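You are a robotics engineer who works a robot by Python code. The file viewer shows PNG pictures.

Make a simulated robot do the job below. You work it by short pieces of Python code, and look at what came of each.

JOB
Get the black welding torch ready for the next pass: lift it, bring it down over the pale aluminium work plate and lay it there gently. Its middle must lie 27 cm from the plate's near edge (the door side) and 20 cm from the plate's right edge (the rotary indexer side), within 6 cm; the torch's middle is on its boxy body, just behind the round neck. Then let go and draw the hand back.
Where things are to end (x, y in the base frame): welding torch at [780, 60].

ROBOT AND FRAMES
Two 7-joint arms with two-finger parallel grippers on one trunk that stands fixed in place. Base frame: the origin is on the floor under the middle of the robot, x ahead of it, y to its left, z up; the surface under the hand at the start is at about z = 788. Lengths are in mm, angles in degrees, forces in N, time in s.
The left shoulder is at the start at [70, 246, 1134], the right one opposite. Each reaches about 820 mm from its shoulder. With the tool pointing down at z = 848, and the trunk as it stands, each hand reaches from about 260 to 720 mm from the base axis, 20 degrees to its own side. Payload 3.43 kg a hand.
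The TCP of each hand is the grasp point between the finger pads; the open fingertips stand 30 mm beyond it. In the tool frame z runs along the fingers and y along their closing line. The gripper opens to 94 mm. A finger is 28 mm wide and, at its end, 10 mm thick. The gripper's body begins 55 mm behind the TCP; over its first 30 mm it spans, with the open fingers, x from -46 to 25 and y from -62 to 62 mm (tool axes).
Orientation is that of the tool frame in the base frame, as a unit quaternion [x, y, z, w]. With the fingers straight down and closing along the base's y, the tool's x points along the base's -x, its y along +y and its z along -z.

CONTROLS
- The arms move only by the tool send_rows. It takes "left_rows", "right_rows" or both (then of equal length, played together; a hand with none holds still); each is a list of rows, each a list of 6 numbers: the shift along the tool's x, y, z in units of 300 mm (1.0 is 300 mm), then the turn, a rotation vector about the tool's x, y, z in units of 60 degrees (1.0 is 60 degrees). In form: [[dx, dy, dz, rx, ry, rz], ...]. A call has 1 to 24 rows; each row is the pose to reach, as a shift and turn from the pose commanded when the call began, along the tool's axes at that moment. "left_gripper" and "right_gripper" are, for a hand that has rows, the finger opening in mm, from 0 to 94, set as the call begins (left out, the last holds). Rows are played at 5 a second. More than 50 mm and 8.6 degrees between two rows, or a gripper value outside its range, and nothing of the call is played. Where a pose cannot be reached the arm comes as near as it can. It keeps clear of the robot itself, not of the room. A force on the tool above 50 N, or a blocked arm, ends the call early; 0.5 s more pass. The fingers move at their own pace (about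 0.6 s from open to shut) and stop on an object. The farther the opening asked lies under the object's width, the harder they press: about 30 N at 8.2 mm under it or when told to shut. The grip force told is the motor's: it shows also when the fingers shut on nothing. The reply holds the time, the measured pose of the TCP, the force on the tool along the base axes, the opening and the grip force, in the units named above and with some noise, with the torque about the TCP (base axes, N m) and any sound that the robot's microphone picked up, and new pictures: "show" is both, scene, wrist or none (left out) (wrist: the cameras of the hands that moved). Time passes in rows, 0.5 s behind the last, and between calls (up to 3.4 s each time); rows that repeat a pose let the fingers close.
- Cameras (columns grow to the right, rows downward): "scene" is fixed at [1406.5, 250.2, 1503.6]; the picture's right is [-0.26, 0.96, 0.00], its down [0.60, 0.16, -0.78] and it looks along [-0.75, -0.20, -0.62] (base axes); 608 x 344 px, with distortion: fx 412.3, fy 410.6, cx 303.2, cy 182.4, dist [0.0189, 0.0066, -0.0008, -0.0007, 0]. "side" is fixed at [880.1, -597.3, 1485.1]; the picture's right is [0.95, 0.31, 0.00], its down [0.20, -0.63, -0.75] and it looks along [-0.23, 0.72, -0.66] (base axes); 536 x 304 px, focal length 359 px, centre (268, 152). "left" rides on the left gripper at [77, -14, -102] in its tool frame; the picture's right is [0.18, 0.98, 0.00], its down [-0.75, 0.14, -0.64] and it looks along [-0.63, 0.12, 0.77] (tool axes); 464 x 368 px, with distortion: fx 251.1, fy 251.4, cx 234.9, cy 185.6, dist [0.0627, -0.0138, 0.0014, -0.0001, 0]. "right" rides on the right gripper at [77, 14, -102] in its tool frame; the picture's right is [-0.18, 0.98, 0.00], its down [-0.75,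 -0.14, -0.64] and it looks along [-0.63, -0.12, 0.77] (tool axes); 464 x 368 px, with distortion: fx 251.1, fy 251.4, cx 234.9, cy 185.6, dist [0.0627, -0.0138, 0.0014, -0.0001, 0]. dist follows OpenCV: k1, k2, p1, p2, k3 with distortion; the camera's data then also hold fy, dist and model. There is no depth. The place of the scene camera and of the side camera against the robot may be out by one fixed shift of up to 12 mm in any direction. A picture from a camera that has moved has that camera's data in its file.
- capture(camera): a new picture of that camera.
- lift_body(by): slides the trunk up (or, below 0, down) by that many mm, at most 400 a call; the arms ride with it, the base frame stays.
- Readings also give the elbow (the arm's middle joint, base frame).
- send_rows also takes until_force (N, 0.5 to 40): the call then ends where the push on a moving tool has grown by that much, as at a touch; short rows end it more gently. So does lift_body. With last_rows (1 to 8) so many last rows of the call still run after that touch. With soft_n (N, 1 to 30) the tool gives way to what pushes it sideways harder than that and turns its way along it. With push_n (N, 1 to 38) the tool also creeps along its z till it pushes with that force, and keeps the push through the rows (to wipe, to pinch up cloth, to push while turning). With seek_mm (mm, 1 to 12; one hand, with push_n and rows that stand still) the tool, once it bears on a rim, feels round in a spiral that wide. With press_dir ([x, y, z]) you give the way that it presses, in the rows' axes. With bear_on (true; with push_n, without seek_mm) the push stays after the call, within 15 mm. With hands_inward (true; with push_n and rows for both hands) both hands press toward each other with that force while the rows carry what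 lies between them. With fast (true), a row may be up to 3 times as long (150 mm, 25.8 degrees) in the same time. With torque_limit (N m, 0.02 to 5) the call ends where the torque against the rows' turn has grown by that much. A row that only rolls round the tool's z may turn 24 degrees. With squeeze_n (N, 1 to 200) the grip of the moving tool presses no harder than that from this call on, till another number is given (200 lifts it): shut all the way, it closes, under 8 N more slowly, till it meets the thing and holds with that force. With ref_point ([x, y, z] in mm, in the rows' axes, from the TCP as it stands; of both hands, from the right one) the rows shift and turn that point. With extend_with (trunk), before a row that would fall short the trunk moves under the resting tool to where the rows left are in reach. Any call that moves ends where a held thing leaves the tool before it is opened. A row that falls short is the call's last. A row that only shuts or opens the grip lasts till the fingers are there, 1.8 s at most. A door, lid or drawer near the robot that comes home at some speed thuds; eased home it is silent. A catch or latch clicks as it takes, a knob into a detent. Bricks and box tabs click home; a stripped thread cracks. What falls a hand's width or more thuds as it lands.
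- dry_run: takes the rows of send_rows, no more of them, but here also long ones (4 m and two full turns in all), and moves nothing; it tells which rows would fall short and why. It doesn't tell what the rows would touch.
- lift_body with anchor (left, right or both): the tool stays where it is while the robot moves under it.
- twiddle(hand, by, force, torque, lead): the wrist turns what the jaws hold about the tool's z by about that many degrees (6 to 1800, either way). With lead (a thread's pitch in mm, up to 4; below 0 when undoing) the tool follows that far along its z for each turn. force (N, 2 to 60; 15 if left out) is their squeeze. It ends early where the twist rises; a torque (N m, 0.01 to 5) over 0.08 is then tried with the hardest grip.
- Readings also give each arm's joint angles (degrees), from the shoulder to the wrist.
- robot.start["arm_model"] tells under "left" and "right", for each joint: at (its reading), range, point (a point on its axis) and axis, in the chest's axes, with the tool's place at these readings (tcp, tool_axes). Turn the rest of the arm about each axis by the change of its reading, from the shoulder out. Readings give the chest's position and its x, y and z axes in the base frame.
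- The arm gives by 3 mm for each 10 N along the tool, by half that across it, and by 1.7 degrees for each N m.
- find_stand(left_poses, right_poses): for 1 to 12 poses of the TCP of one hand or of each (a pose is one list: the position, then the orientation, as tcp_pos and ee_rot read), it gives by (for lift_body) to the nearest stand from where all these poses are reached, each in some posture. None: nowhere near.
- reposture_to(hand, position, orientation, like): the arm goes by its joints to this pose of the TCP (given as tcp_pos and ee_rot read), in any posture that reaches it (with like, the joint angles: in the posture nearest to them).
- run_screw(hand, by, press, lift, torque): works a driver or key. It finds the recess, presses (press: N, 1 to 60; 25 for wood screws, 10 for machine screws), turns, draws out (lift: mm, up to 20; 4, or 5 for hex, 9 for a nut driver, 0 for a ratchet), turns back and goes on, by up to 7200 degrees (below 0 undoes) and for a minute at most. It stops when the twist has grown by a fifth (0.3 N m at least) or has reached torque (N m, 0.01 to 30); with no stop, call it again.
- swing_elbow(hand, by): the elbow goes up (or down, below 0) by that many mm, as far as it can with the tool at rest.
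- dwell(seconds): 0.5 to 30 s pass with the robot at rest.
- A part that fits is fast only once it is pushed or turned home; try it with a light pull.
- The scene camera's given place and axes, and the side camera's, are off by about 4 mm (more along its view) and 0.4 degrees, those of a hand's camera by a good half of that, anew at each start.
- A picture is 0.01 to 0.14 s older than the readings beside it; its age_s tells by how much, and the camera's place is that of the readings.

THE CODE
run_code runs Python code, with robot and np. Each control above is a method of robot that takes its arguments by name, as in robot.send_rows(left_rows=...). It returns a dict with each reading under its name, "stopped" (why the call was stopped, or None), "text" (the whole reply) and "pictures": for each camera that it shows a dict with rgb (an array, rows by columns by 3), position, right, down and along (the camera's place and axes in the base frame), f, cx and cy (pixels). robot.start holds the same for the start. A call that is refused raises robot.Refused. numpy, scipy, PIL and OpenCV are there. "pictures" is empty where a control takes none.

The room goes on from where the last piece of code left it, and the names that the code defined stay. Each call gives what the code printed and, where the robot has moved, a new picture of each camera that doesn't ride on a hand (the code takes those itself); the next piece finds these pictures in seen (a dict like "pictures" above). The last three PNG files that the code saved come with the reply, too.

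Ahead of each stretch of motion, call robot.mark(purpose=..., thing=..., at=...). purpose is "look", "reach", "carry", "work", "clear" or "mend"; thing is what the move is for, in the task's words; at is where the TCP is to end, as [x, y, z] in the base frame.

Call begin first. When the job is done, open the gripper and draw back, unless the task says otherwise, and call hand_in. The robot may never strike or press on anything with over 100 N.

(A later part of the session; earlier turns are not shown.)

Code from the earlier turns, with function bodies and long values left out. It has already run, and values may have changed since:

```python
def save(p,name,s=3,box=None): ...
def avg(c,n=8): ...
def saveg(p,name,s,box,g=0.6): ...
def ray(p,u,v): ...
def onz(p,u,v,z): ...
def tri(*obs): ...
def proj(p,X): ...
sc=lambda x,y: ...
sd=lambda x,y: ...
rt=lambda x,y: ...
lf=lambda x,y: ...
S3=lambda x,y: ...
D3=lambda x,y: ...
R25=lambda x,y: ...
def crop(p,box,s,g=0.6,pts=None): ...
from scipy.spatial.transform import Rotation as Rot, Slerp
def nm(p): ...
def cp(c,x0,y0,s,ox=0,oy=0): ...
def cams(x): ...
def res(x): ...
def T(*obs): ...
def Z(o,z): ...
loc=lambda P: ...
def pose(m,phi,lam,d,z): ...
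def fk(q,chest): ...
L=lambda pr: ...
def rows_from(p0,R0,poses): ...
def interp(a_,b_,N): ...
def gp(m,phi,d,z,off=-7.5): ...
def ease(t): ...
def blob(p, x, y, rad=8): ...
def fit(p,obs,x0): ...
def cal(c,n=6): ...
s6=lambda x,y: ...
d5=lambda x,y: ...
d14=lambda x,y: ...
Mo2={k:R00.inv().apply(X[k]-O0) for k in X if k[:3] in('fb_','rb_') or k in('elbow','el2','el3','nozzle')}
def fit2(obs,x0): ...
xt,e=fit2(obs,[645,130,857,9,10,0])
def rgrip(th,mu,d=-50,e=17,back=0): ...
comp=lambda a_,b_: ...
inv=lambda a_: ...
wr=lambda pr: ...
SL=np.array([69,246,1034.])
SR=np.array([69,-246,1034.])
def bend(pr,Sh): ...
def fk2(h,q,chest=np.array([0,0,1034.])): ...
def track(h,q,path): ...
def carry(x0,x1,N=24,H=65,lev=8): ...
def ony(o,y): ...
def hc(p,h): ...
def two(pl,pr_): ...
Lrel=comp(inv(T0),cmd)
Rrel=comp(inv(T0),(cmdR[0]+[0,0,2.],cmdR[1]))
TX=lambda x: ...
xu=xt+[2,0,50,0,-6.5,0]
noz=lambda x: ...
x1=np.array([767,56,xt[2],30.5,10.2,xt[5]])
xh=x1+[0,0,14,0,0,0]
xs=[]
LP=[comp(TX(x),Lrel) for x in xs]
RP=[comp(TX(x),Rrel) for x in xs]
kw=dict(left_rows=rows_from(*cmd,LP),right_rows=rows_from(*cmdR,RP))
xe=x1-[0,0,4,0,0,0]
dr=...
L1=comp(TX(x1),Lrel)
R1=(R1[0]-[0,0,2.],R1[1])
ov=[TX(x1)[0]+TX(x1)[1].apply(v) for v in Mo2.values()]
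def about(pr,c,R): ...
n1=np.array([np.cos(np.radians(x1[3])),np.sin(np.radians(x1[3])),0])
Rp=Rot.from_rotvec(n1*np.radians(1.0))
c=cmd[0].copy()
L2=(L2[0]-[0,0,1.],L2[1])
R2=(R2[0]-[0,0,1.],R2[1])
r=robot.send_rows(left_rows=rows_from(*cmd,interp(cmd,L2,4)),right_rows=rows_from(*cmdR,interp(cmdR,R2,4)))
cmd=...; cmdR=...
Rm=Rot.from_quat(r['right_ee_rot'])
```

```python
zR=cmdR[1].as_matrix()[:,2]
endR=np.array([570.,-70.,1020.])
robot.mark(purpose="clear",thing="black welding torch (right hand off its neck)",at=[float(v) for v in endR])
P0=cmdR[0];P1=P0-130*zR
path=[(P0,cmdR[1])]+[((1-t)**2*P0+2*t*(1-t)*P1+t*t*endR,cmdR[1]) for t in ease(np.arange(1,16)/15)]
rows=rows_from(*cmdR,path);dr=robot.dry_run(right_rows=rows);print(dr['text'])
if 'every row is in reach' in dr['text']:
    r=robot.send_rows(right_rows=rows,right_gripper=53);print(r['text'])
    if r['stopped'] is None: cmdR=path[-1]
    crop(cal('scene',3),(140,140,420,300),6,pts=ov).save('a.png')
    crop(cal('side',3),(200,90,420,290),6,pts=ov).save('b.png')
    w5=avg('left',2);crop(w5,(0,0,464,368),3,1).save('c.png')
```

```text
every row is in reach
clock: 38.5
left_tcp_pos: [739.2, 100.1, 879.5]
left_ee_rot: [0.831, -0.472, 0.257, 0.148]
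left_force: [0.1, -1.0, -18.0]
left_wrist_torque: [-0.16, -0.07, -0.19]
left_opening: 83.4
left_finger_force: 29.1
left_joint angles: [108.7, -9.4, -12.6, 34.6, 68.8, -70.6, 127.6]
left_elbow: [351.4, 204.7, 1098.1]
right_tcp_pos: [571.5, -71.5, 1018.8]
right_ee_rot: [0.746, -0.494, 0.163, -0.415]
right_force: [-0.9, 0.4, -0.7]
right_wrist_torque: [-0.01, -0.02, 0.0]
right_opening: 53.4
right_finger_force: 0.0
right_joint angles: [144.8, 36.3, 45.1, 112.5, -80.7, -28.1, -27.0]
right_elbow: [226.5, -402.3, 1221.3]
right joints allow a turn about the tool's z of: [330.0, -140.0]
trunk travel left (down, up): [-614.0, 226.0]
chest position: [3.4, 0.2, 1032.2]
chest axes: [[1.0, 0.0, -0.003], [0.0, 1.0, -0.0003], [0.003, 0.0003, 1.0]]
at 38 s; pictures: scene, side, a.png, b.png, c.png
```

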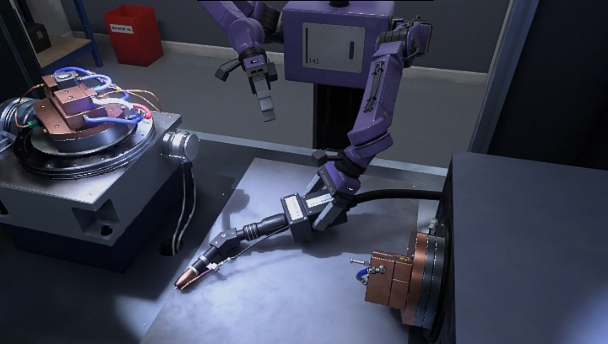

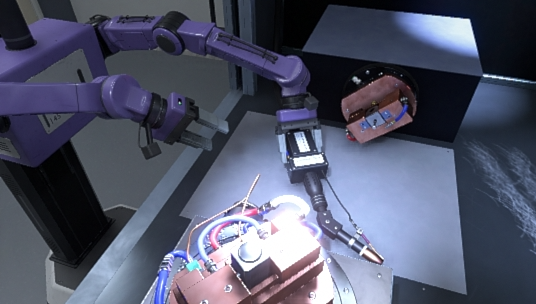

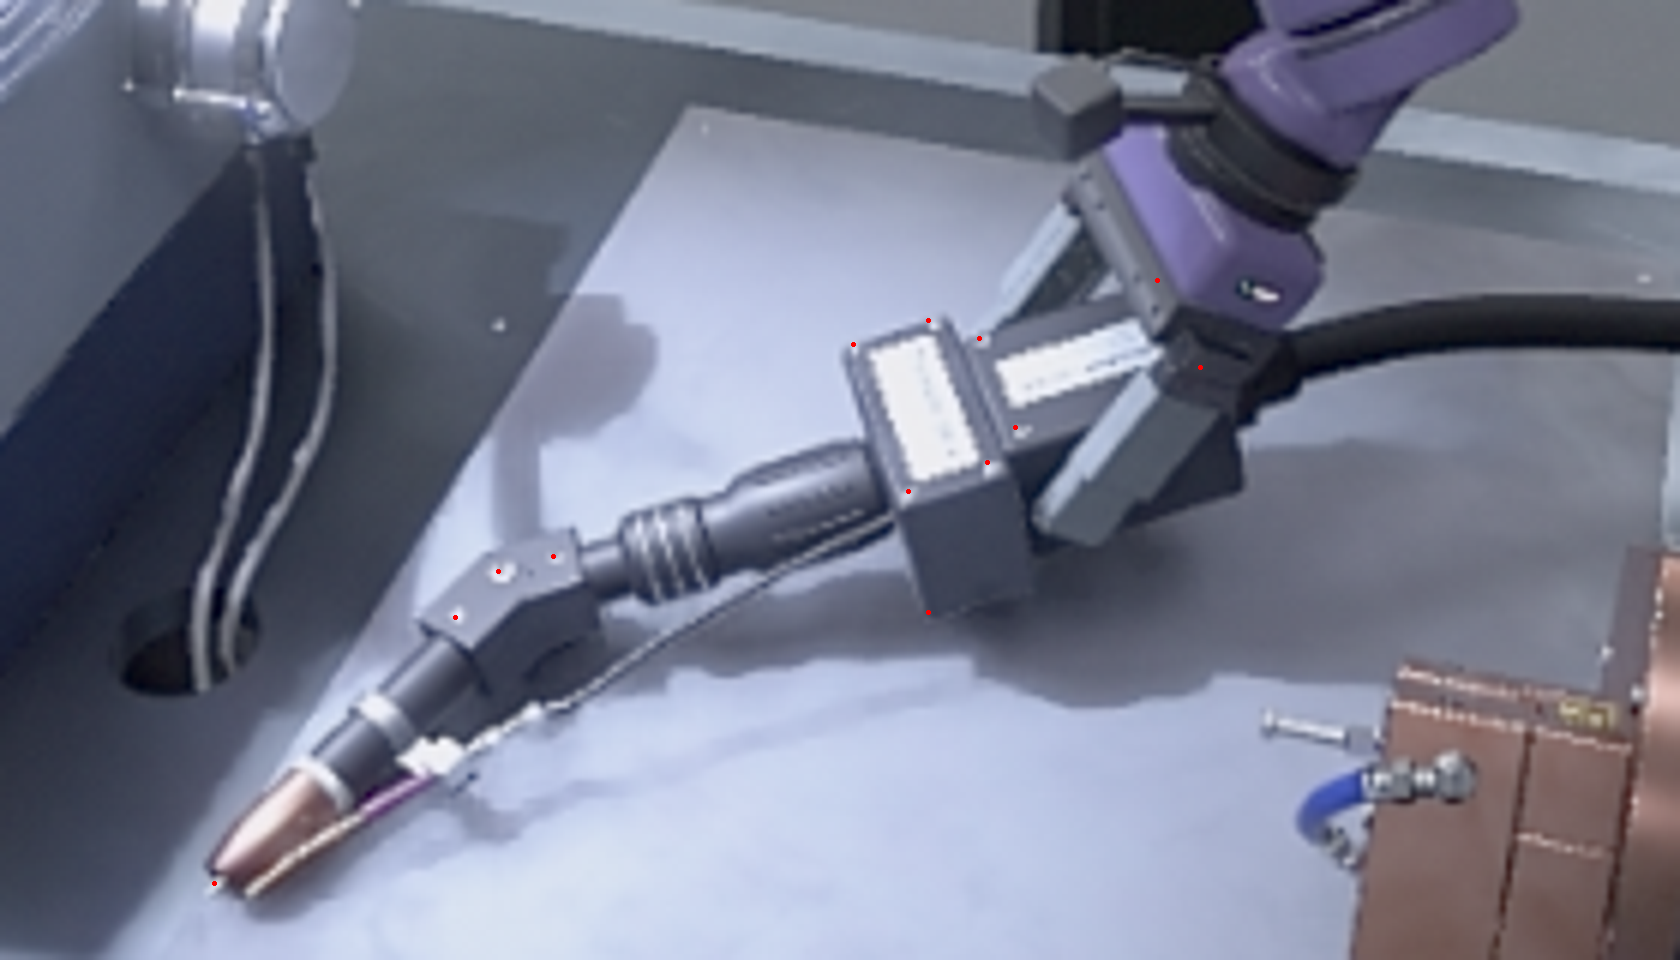

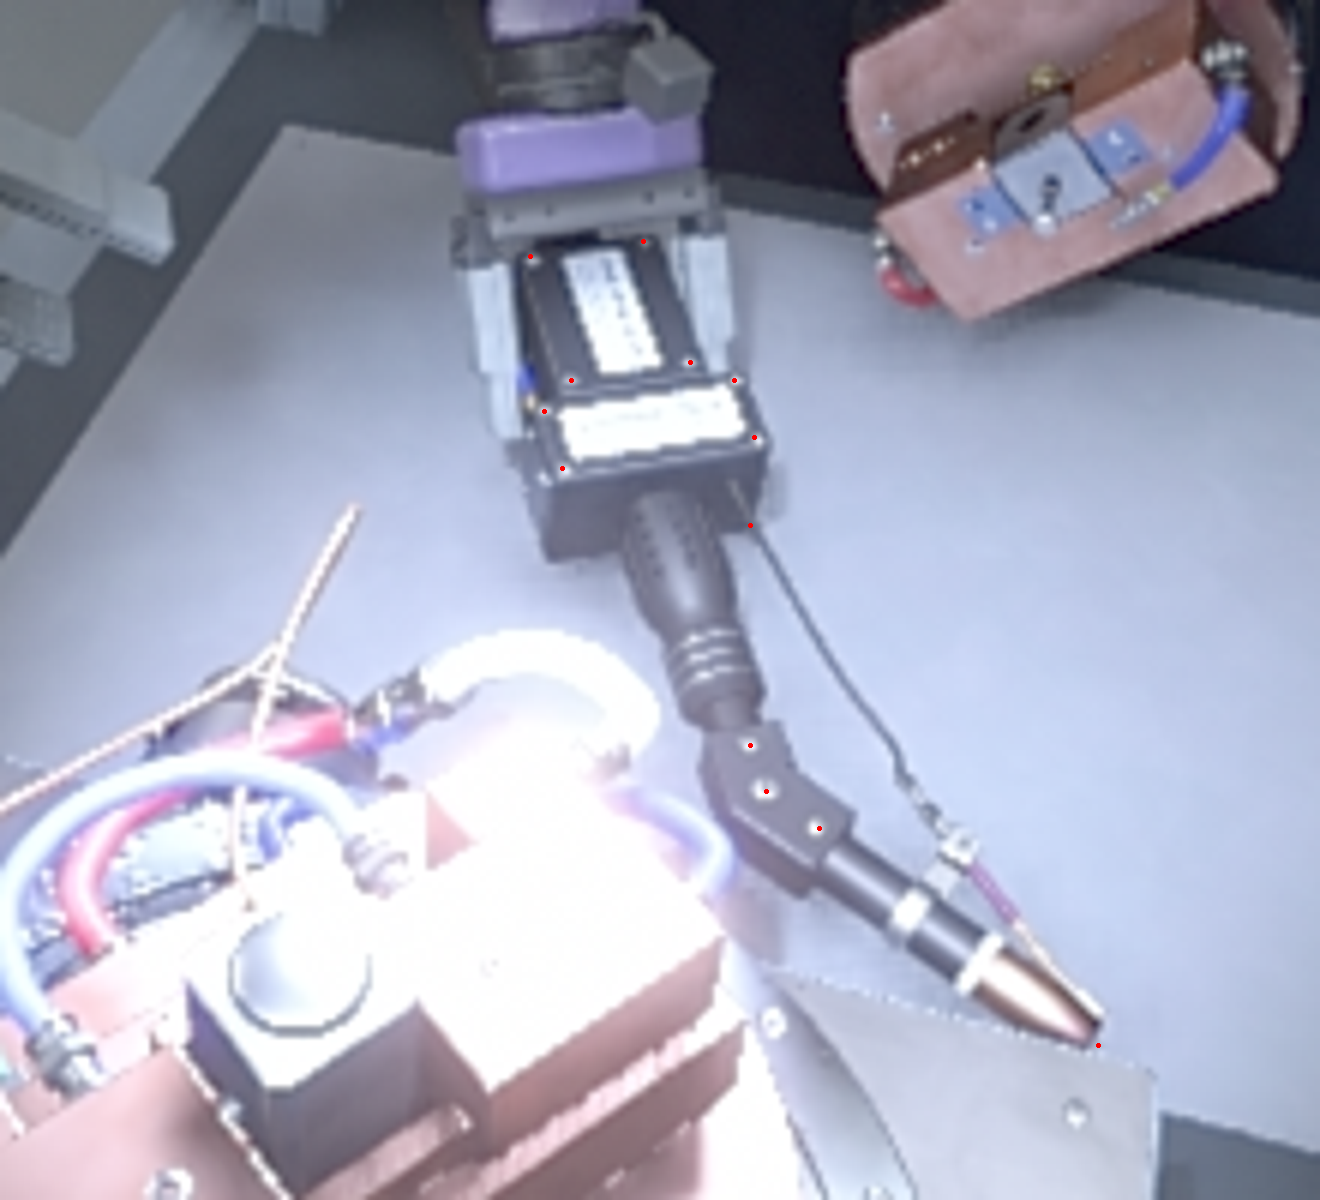

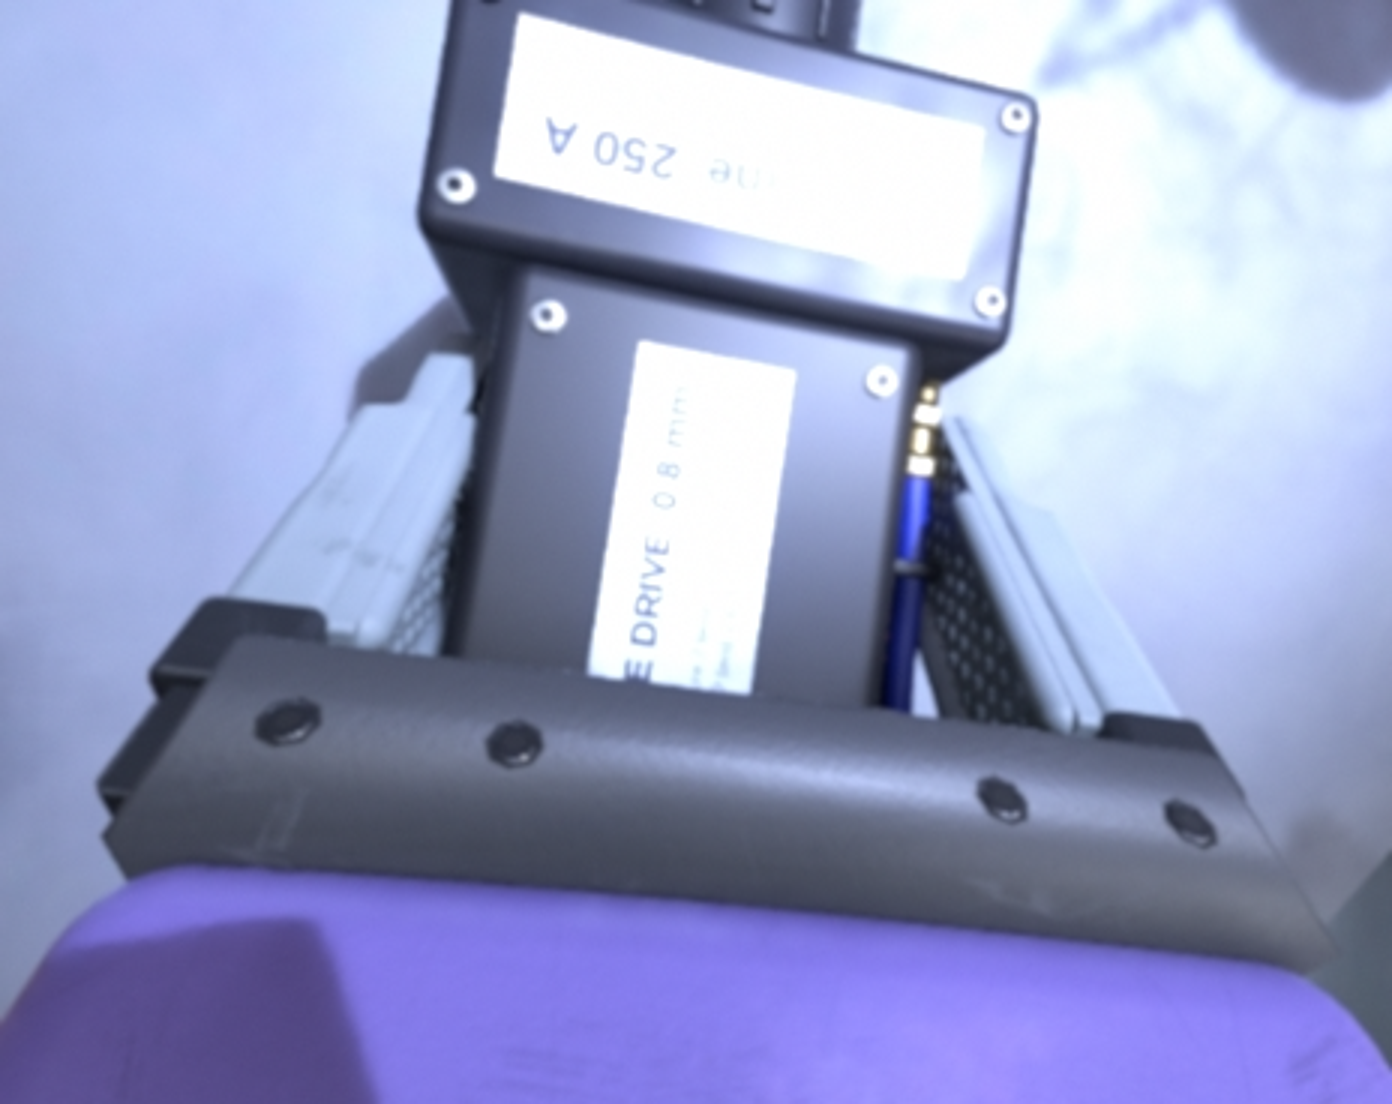

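```python
xc=np.array([767.5,56.5,859,30.7,9.8,-0.5]);Tc=TX(xc)
n1=np.array([np.cos(np.radians(xc[3])),np.sin(np.radians(xc[3])),0])
cn=noz(xc);cn[2]=804
edge=lambda T_:T_[0]+T_[1].apply([0,-19.6,-29])
path=[];Tk=Tc;Lk=cmd
for da in(.4,.8,1,1,.8,.55,.35):
    Rp=Rot.from_rotvec(-n1*np.radians(da));Tk=about(Tk,cn,Rp);Lk=about(Lk,cn,Rp);path.append(Lk)
ce=edge(Tk);print('edge',ce)
for da in(1,1.2,1.2,.9,.6):
    Rp=Rot.from_rotvec(-n1*np.radians(da));Tk=about(Tk,ce,Rp);Lk=about(Lk,ce,Rp);path.append(Lk)
print(Tk[0],Lk[0])
dz=848.-Lk[0][2]
path=[(p+[0,0,dz*(i+1)/len(path)],R) for i,(p,R) in enumerate(path)]
robot.mark(purpose="carry",thing="black welding torch",at=[float(v) for v in path[-1][0].round()])
rows=rows_from(*cmd,path);dr=robot.dry_run(left_rows=rows);print(dr['text'],dz)
if 'every row is in reach' in dr['text'] and abs(dz)<4:
    r=robot.send_rows(left_rows=rows,show='wrist');print(r['text'])
    if r['stopped'] is None: cmd=path[-1]
    ov=[Tk[0]+Tk[1].apply(v) for v in Mo2.values()]
    crop(cal('scene',3),(140,140,420,300),6,pts=ov).save('a.png')
    crop(cal('side',3),(200,90,420,290),6,pts=ov).save('b.png')
    crop(r['pictures']['left'],(0,0,464,368),3,1).save('c.png')
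```

```text
edge [774.52747101  45.16007699 805.2096882 ]
[764.30322741  61.88397866 834.20858397] [734.38071653 107.63049851 846.27475728]
every row is in reach 1.7252427214285717
clock: 41.1
left_tcp_pos: [732.7, 109.0, 851.0]
left_ee_rot: [0.81, -0.451, 0.323, 0.19]
left_force: [2.1, -1.0, -9.9]
left_wrist_torque: [-0.31, 0.37, 0.04]
left_opening: 83.4
left_finger_force: 29.3
left_joint angles: [110.4, -6.3, -8.1, 46.5, 77.6, -61.0, 108.7]
left_elbow: [351.0, 218.3, 1105.5]
right_tcp_pos: [571.0, -71.3, 1019.2]
right_ee_rot: [0.747, -0.493, 0.163, -0.416]
right_force: [1.3, -0.1, -0.1]
right_wrist_torque: [0.0, 0.02, -0.04]
right_opening: 53.4
right_finger_force: 0.1
right_joint angles: [144.7, 36.3, 45.1, 112.5, -80.8, -28.0, -27.0]
right_elbow: [226.5, -402.3, 1221.3]
left joints allow a turn about the tool's z of: [280.0, -60.0]
trunk travel left (down, up): [-614.0, 226.0]
chest position: [2.2, -0.2, 1034.1]
chest axes: [[1.0, 0.0, -0.002], [0.0, 1.0, -0.0002], [0.002, 0.0002, 1.0]]
at 41 s; pictures: scene, side, a.png, b.png, c.png
```

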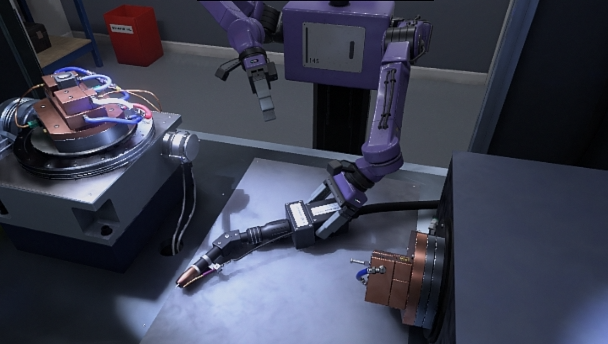

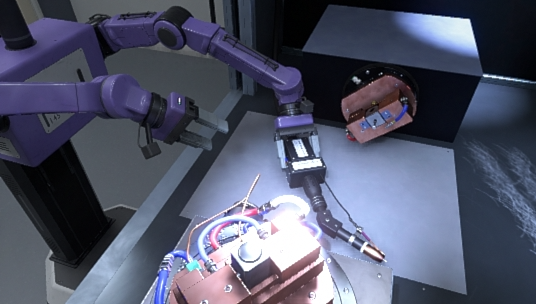

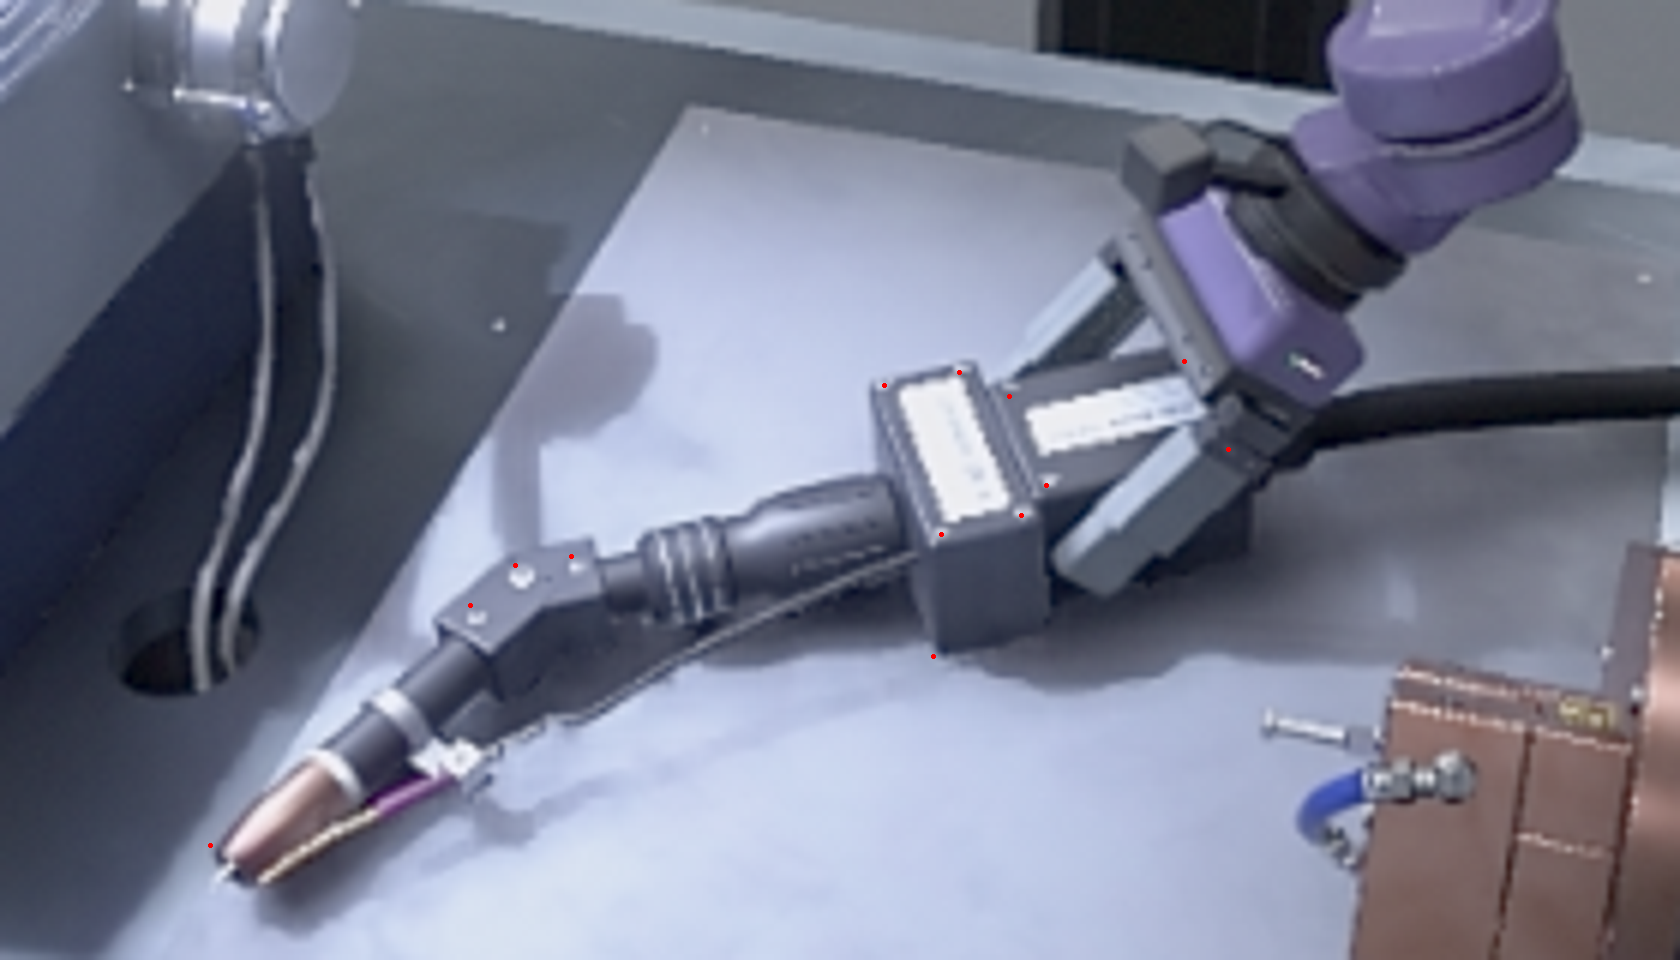

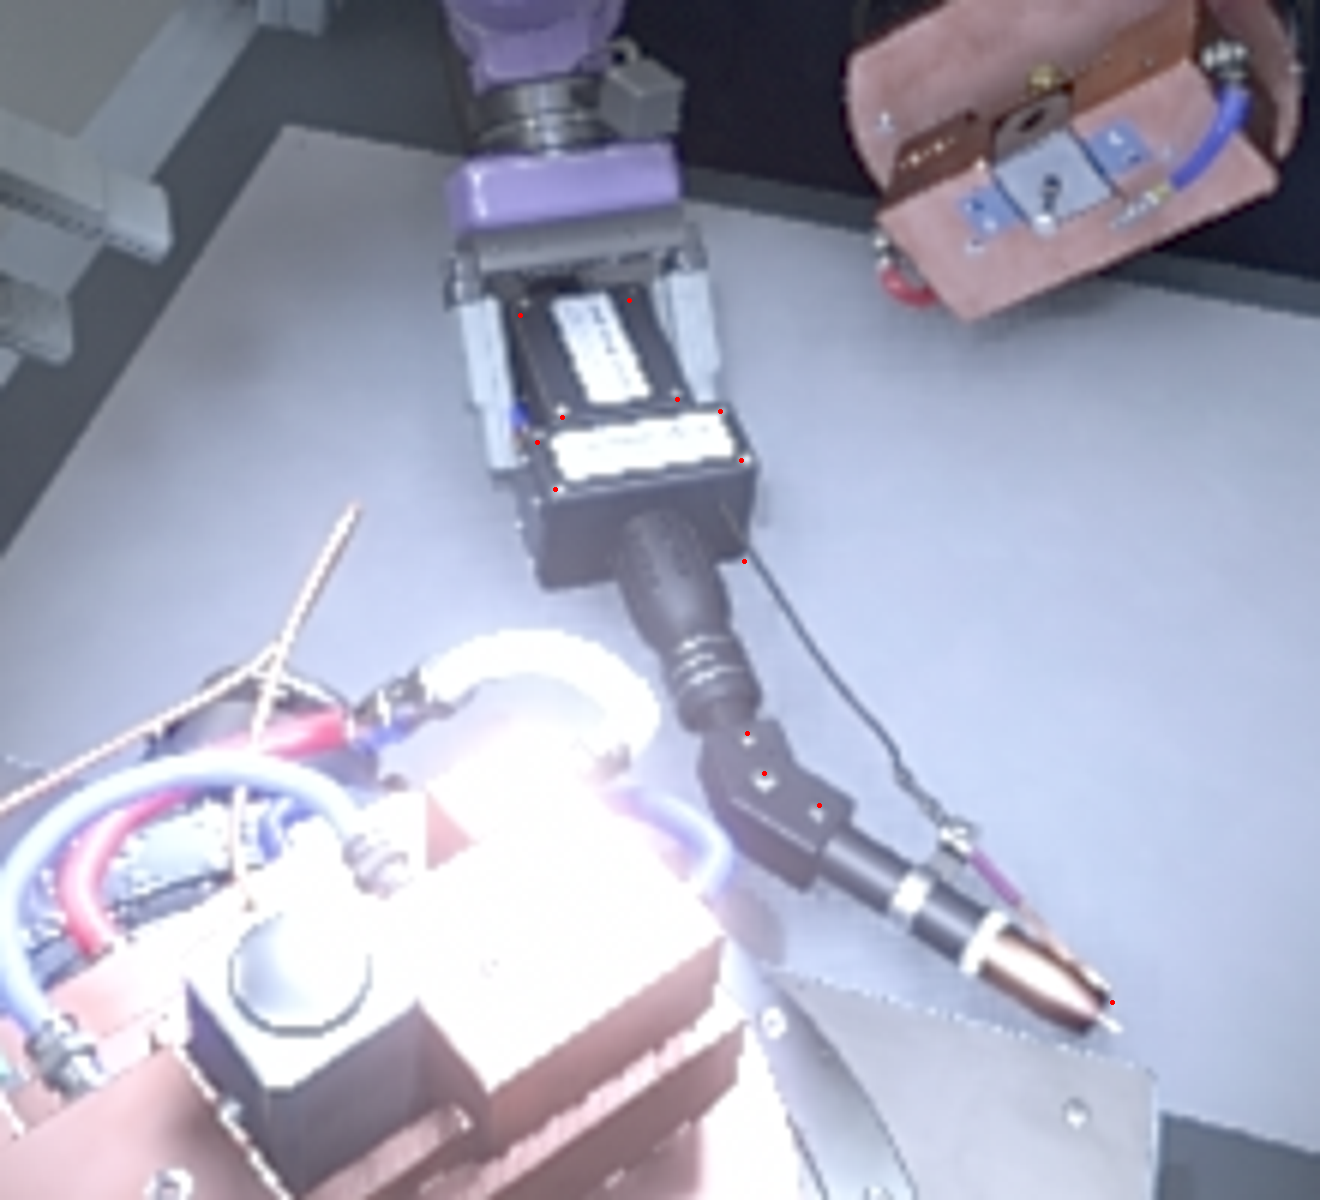

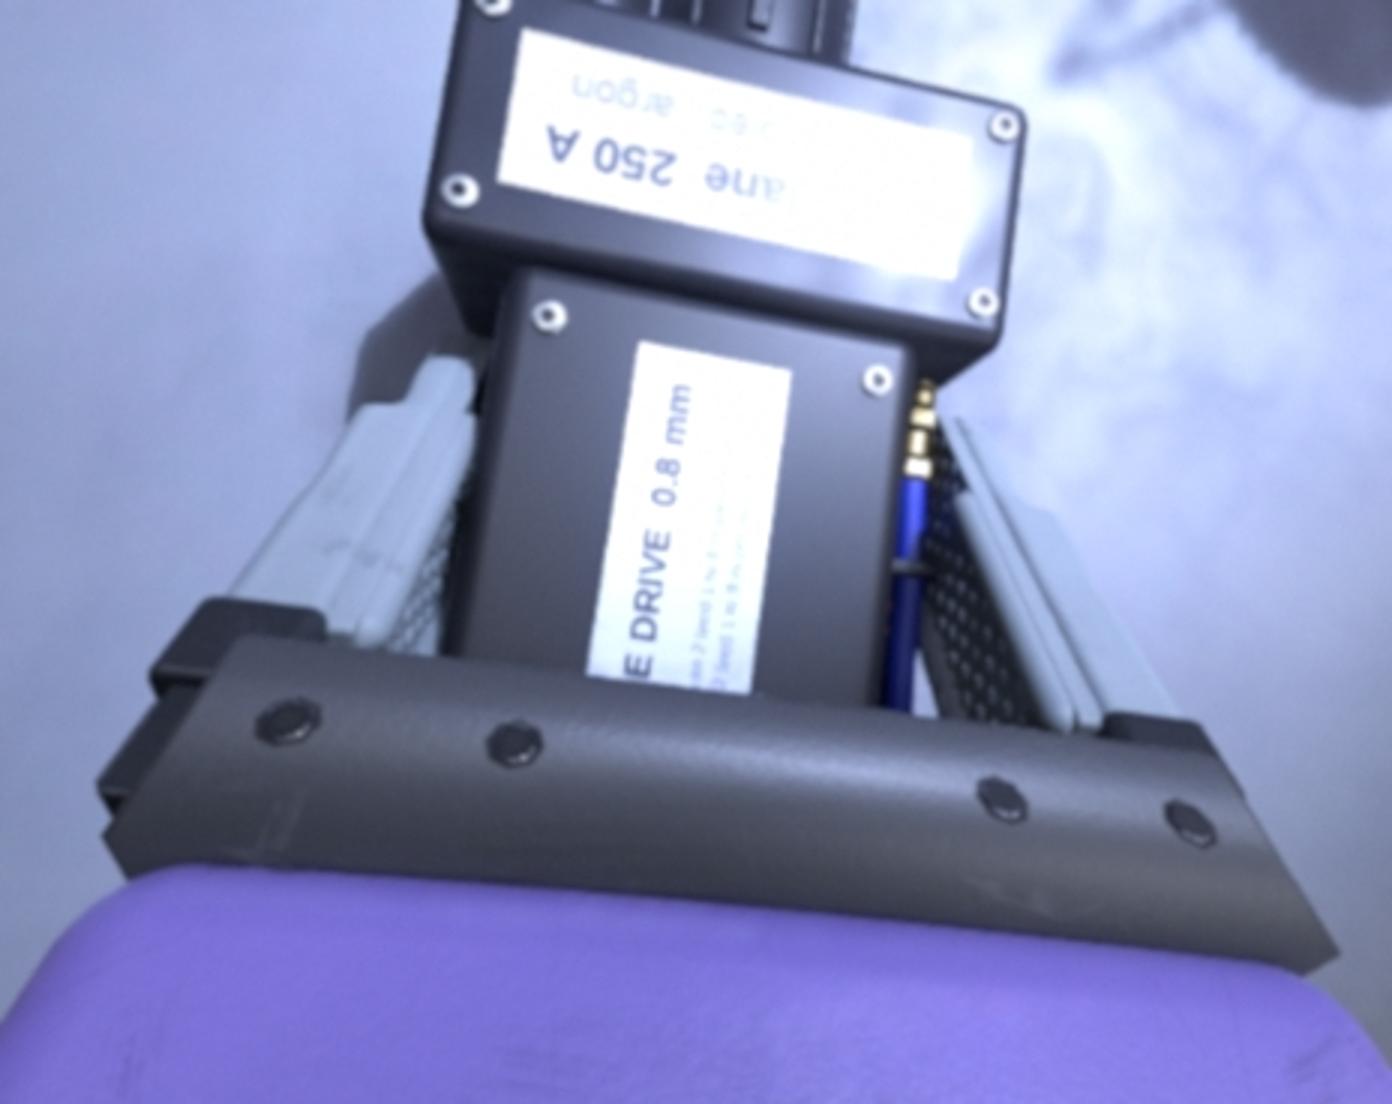

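```python
L3=(cmd[0]-[0,0,4.],cmd[1])
r=robot.send_rows(left_rows=rows_from(*cmd,interp(cmd,L3,4)),show='wrist');print(r['text'])
if r['stopped'] is None: cmd=L3
crop(cal('scene',3),(140,140,420,300),6,pts=ov).save('a.png')
crop(r['pictures']['left'],(0,0,464,368),2,1).save('c.png')
```

```text
clock: 42.1
left_tcp_pos: [732.5, 109.3, 850.5]
left_ee_rot: [0.81, -0.45, 0.325, 0.191]
left_force: [1.8, -0.7, -5.3]
left_wrist_torque: [-0.56, 0.35, 0.08]
left_opening: 83.4
left_finger_force: 30.2
left_joint angles: [110.3, -6.1, -7.8, 46.6, 77.8, -60.8, 108.1]
left_elbow: [353.3, 219.8, 1105.7]
right_tcp_pos: [570.2, -70.8, 1019.9]
right_ee_rot: [0.747, -0.493, 0.163, -0.416]
right_force: [-0.7, 0.1, 0.4]
right_wrist_torque: [0.0, -0.01, 0.02]
right_opening: 53.4
right_finger_force: 0.1
right_joint angles: [144.7, 36.3, 45.1, 112.5, -80.8, -28.0, -27.0]
right_elbow: [226.5, -402.3, 1221.3]
left joints allow a turn about the tool's z of: [280.0, -60.0]
trunk travel left (down, up): [-614.0, 226.0]
chest position: [1.7, -0.3, 1034.2]
chest axes: [[1.0, 0.0, -0.0015], [0.0, 1.0, -0.0001], [0.0015, 0.0001, 1.0]]
at 42 s; pictures: scene, side, a.png, c.png
```

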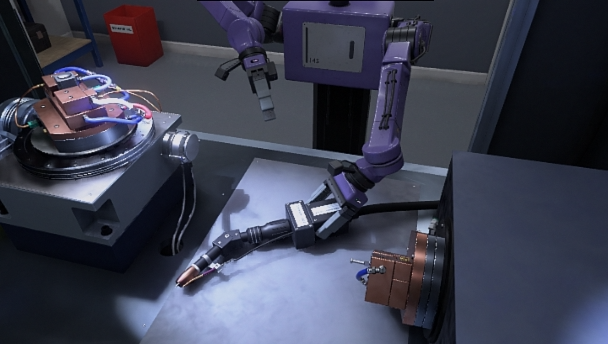

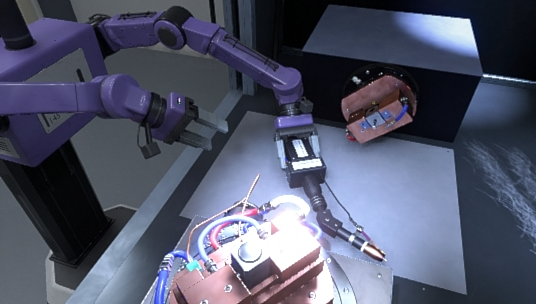

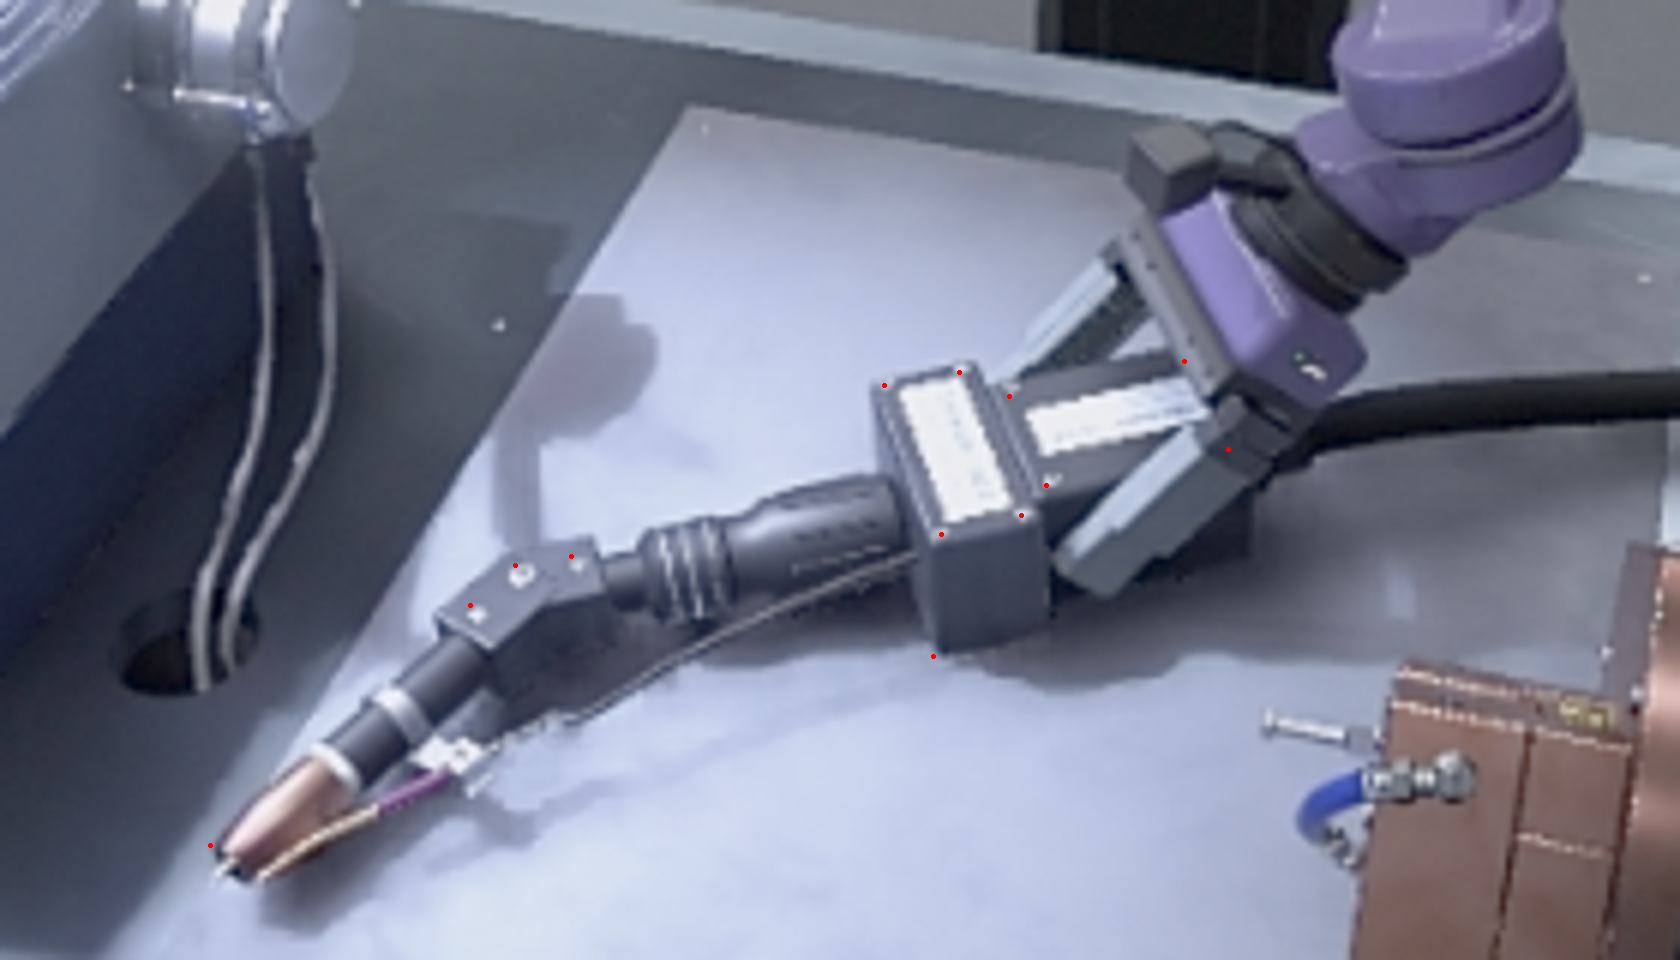

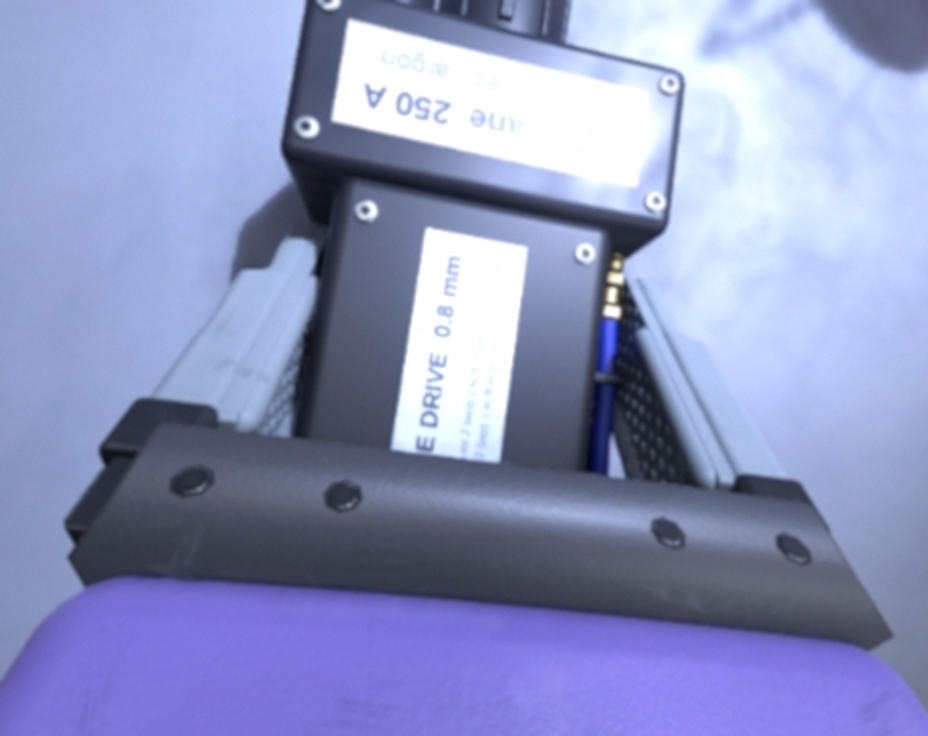

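```python
a1=np.array([-n1[1],n1[0],0])
L4=(cmd[0]-[0,0,4.5],Rot.from_rotvec(np.radians(1.2*a1-0.8*n1))*cmd[1])
r=robot.send_rows(left_rows=rows_from(*cmd,interp(cmd,L4,4)),show='wrist');print(r['text'])
if r['stopped'] is None: cmd=L4
print(cmd[0],cmd[1].as_quat())
crop(cal('scene',3),(140,140,420,300),6,pts=ov).save('a.png')
crop(r['pictures']['left'],(0,0,464,368),2,1).save('c.png')
```

```text
clock: 43.1
left_tcp_pos: [733.1, 111.4, 846.4]
left_ee_rot: [0.808, -0.449, 0.329, 0.192]
left_force: [3.0, 0.7, 0.6]
left_wrist_torque: [-0.15, -0.27, -0.08]
left_opening: 83.4
left_finger_force: 29.7
left_joint angles: [109.9, -5.7, -7.4, 46.8, 78.1, -60.4, 107.1]
left_elbow: [350.8, 223.0, 1107.5]
right_tcp_pos: [569.7, -70.9, 1021.6]
right_ee_rot: [0.747, -0.493, 0.164, -0.416]
right_force: [-0.2, 0.8, 1.2]
right_wrist_torque: [-0.01, -0.05, 0.01]
right_opening: 53.4
right_finger_force: 0.0
right_joint angles: [144.7, 36.3, 45.1, 112.5, -80.8, -28.0, -27.0]
right_elbow: [226.5, -402.3, 1221.3]
left joints allow a turn about the tool's z of: [280.0, -60.0]
trunk travel left (down, up): [-614.0, 226.0]
chest position: [0.3, -0.4, 1034.5]
chest axes: [[1.0, 0.0002, -0.0002], [-0.0002, 1.0, -0.0003], [0.0002, 0.0003, 1.0]]
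[734.38071653 107.63049851 839.5       ] [ 0.80567052 -0.45140549  0.32871658  0.19767021]
at 43 s; pictures: scene, side, a.png, c.png
```

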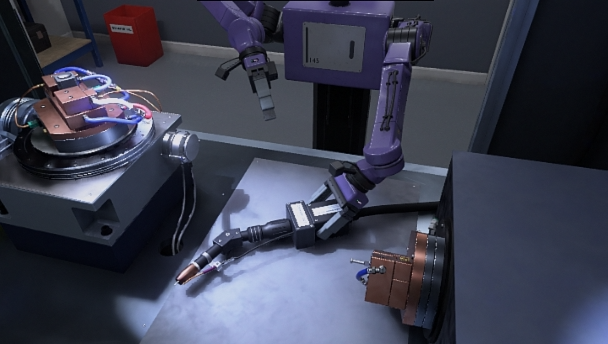

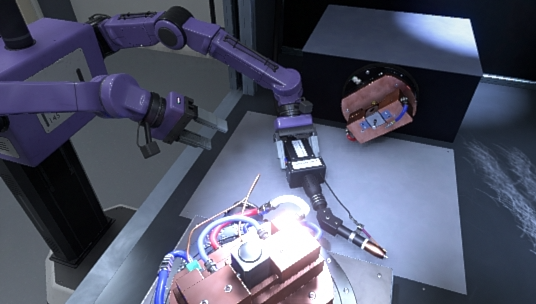

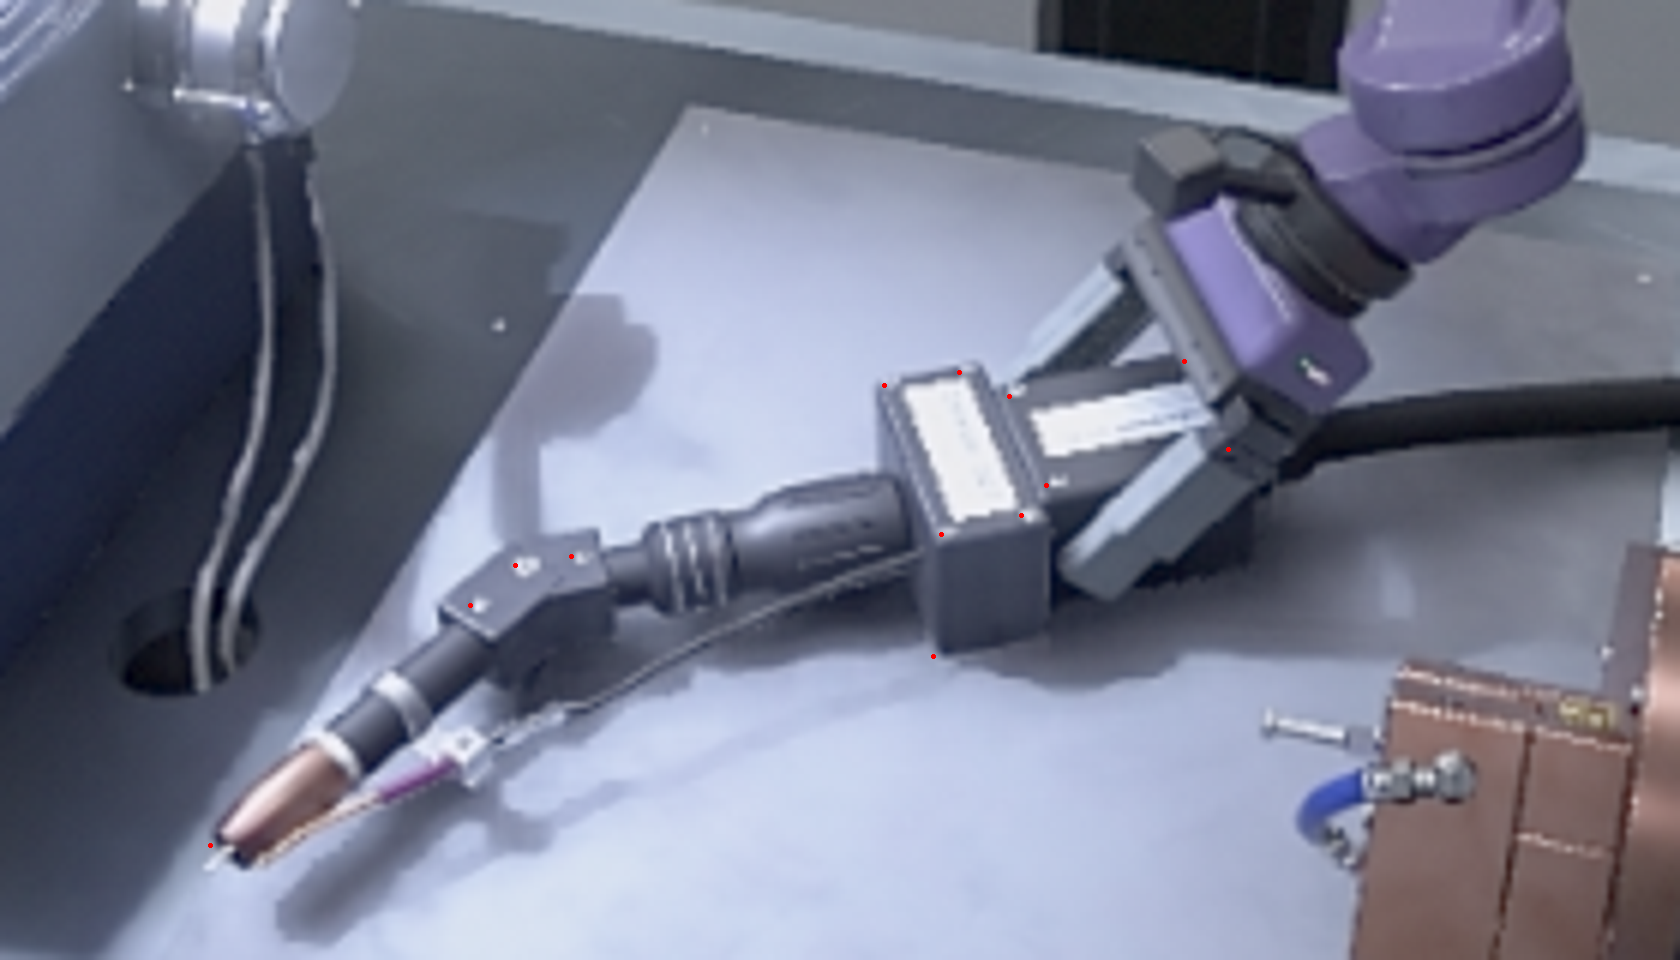

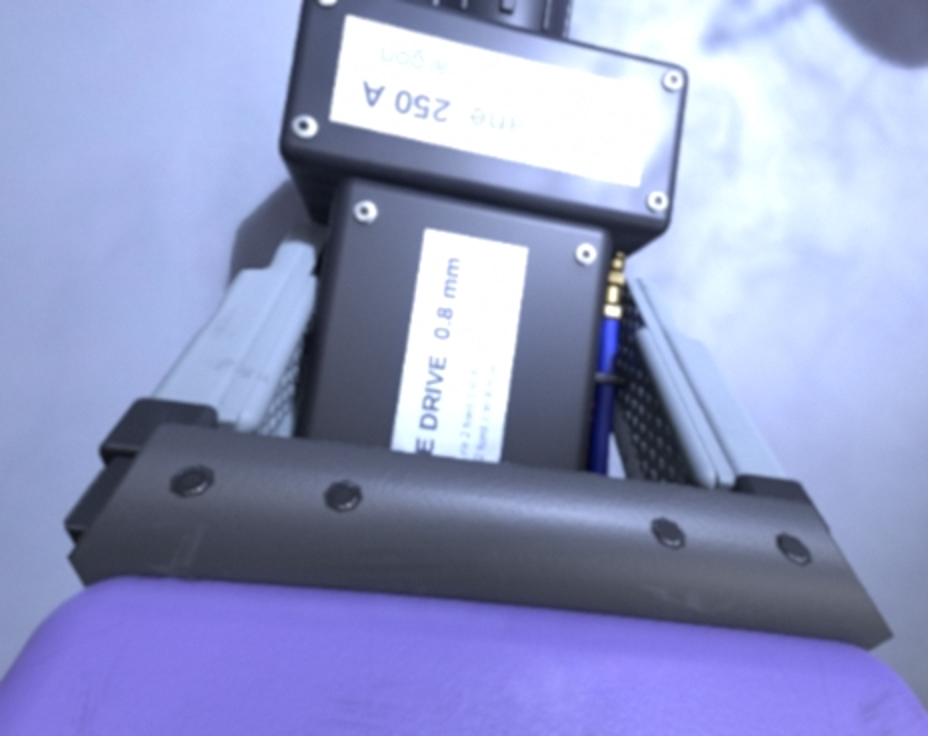

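```python
endL=np.array([590.,165.,1030.])
robot.mark(purpose="clear",thing="black welding torch",at=[float(v) for v in endL])
P0=cmd[0];dv=0.4*a1+np.array([0,0,.92]);P1=P0+90*dv;P2=P0+170*dv
path=[(P0,cmd[1])]+[((1-t)**3*P0+3*t*(1-t)**2*P1+3*t*t*(1-t)*P2+t**3*endL,cmd[1]) for t in ease(np.arange(1,18)/17)]
print([(round((p-P0)[2]),round((p-P0)@n1,1)) for p,_ in path[:9]])
rows=rows_from(*cmd,path);dr=robot.dry_run(left_rows=rows);print(dr['text'])
if 'every row is in reach' in dr['text']:
    r=robot.send_rows(left_rows=rows,left_gripper=94);print(r['text'])
    S=cal('scene',6);D=cal('side',6)
    crop(S,(140,140,420,300),6).save('a.png')
    crop(D,(200,90,420,290),6).save('b.png')
```

```text
[(0, np.float64(0.0)), (2, np.float64(-0.0)), (9, np.float64(-0.0)), (20, np.float64(-0.1)), (34, np.float64(-0.3)), (50, np.float64(-0.9)), (68, np.float64(-2.2)), (86, np.float64(-4.8)), (105, np.float64(-9.0))]
every row is in reach
clock: 49.0
left_tcp_pos: [588.9, 166.5, 1030.6]
left_ee_rot: [0.805, -0.452, 0.33, 0.199]
left_force: [0.6, 0.1, 0.0]
left_wrist_torque: [0.0, 0.01, -0.01]
left_opening: 94.1
left_finger_force: 0.1
left_joint angles: [156.0, -3.2, -8.5, 93.1, 77.7, -68.2, 103.8]
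left_elbow: [212.3, 232.2, 1284.6]
right_tcp_pos: [569.5, -70.9, 1021.6]
right_ee_rot: [0.747, -0.493, 0.164, -0.416]
right_force: [-0.1, 0.4, 0.7]
right_wrist_torque: [0.02, 0.0, 0.01]
right_opening: 53.4
right_finger_force: 0.0
right_joint angles: [144.8, 36.3, 45.1, 112.5, -80.7, -28.1, -27.0]
right_elbow: [226.5, -402.3, 1221.3]
left joints allow a turn about the tool's z of: [340.0, -60.0]
trunk travel left (down, up): [-614.0, 226.0]
chest position: [0.0, 0.3, 1032.7]
chest axes: [[1.0, 0.0, -0.0004], [0.0, 1.0, -0.0001], [0.0004, 0.0001, 1.0]]
at 49 s; pictures: scene, side, a.png, b.png
```

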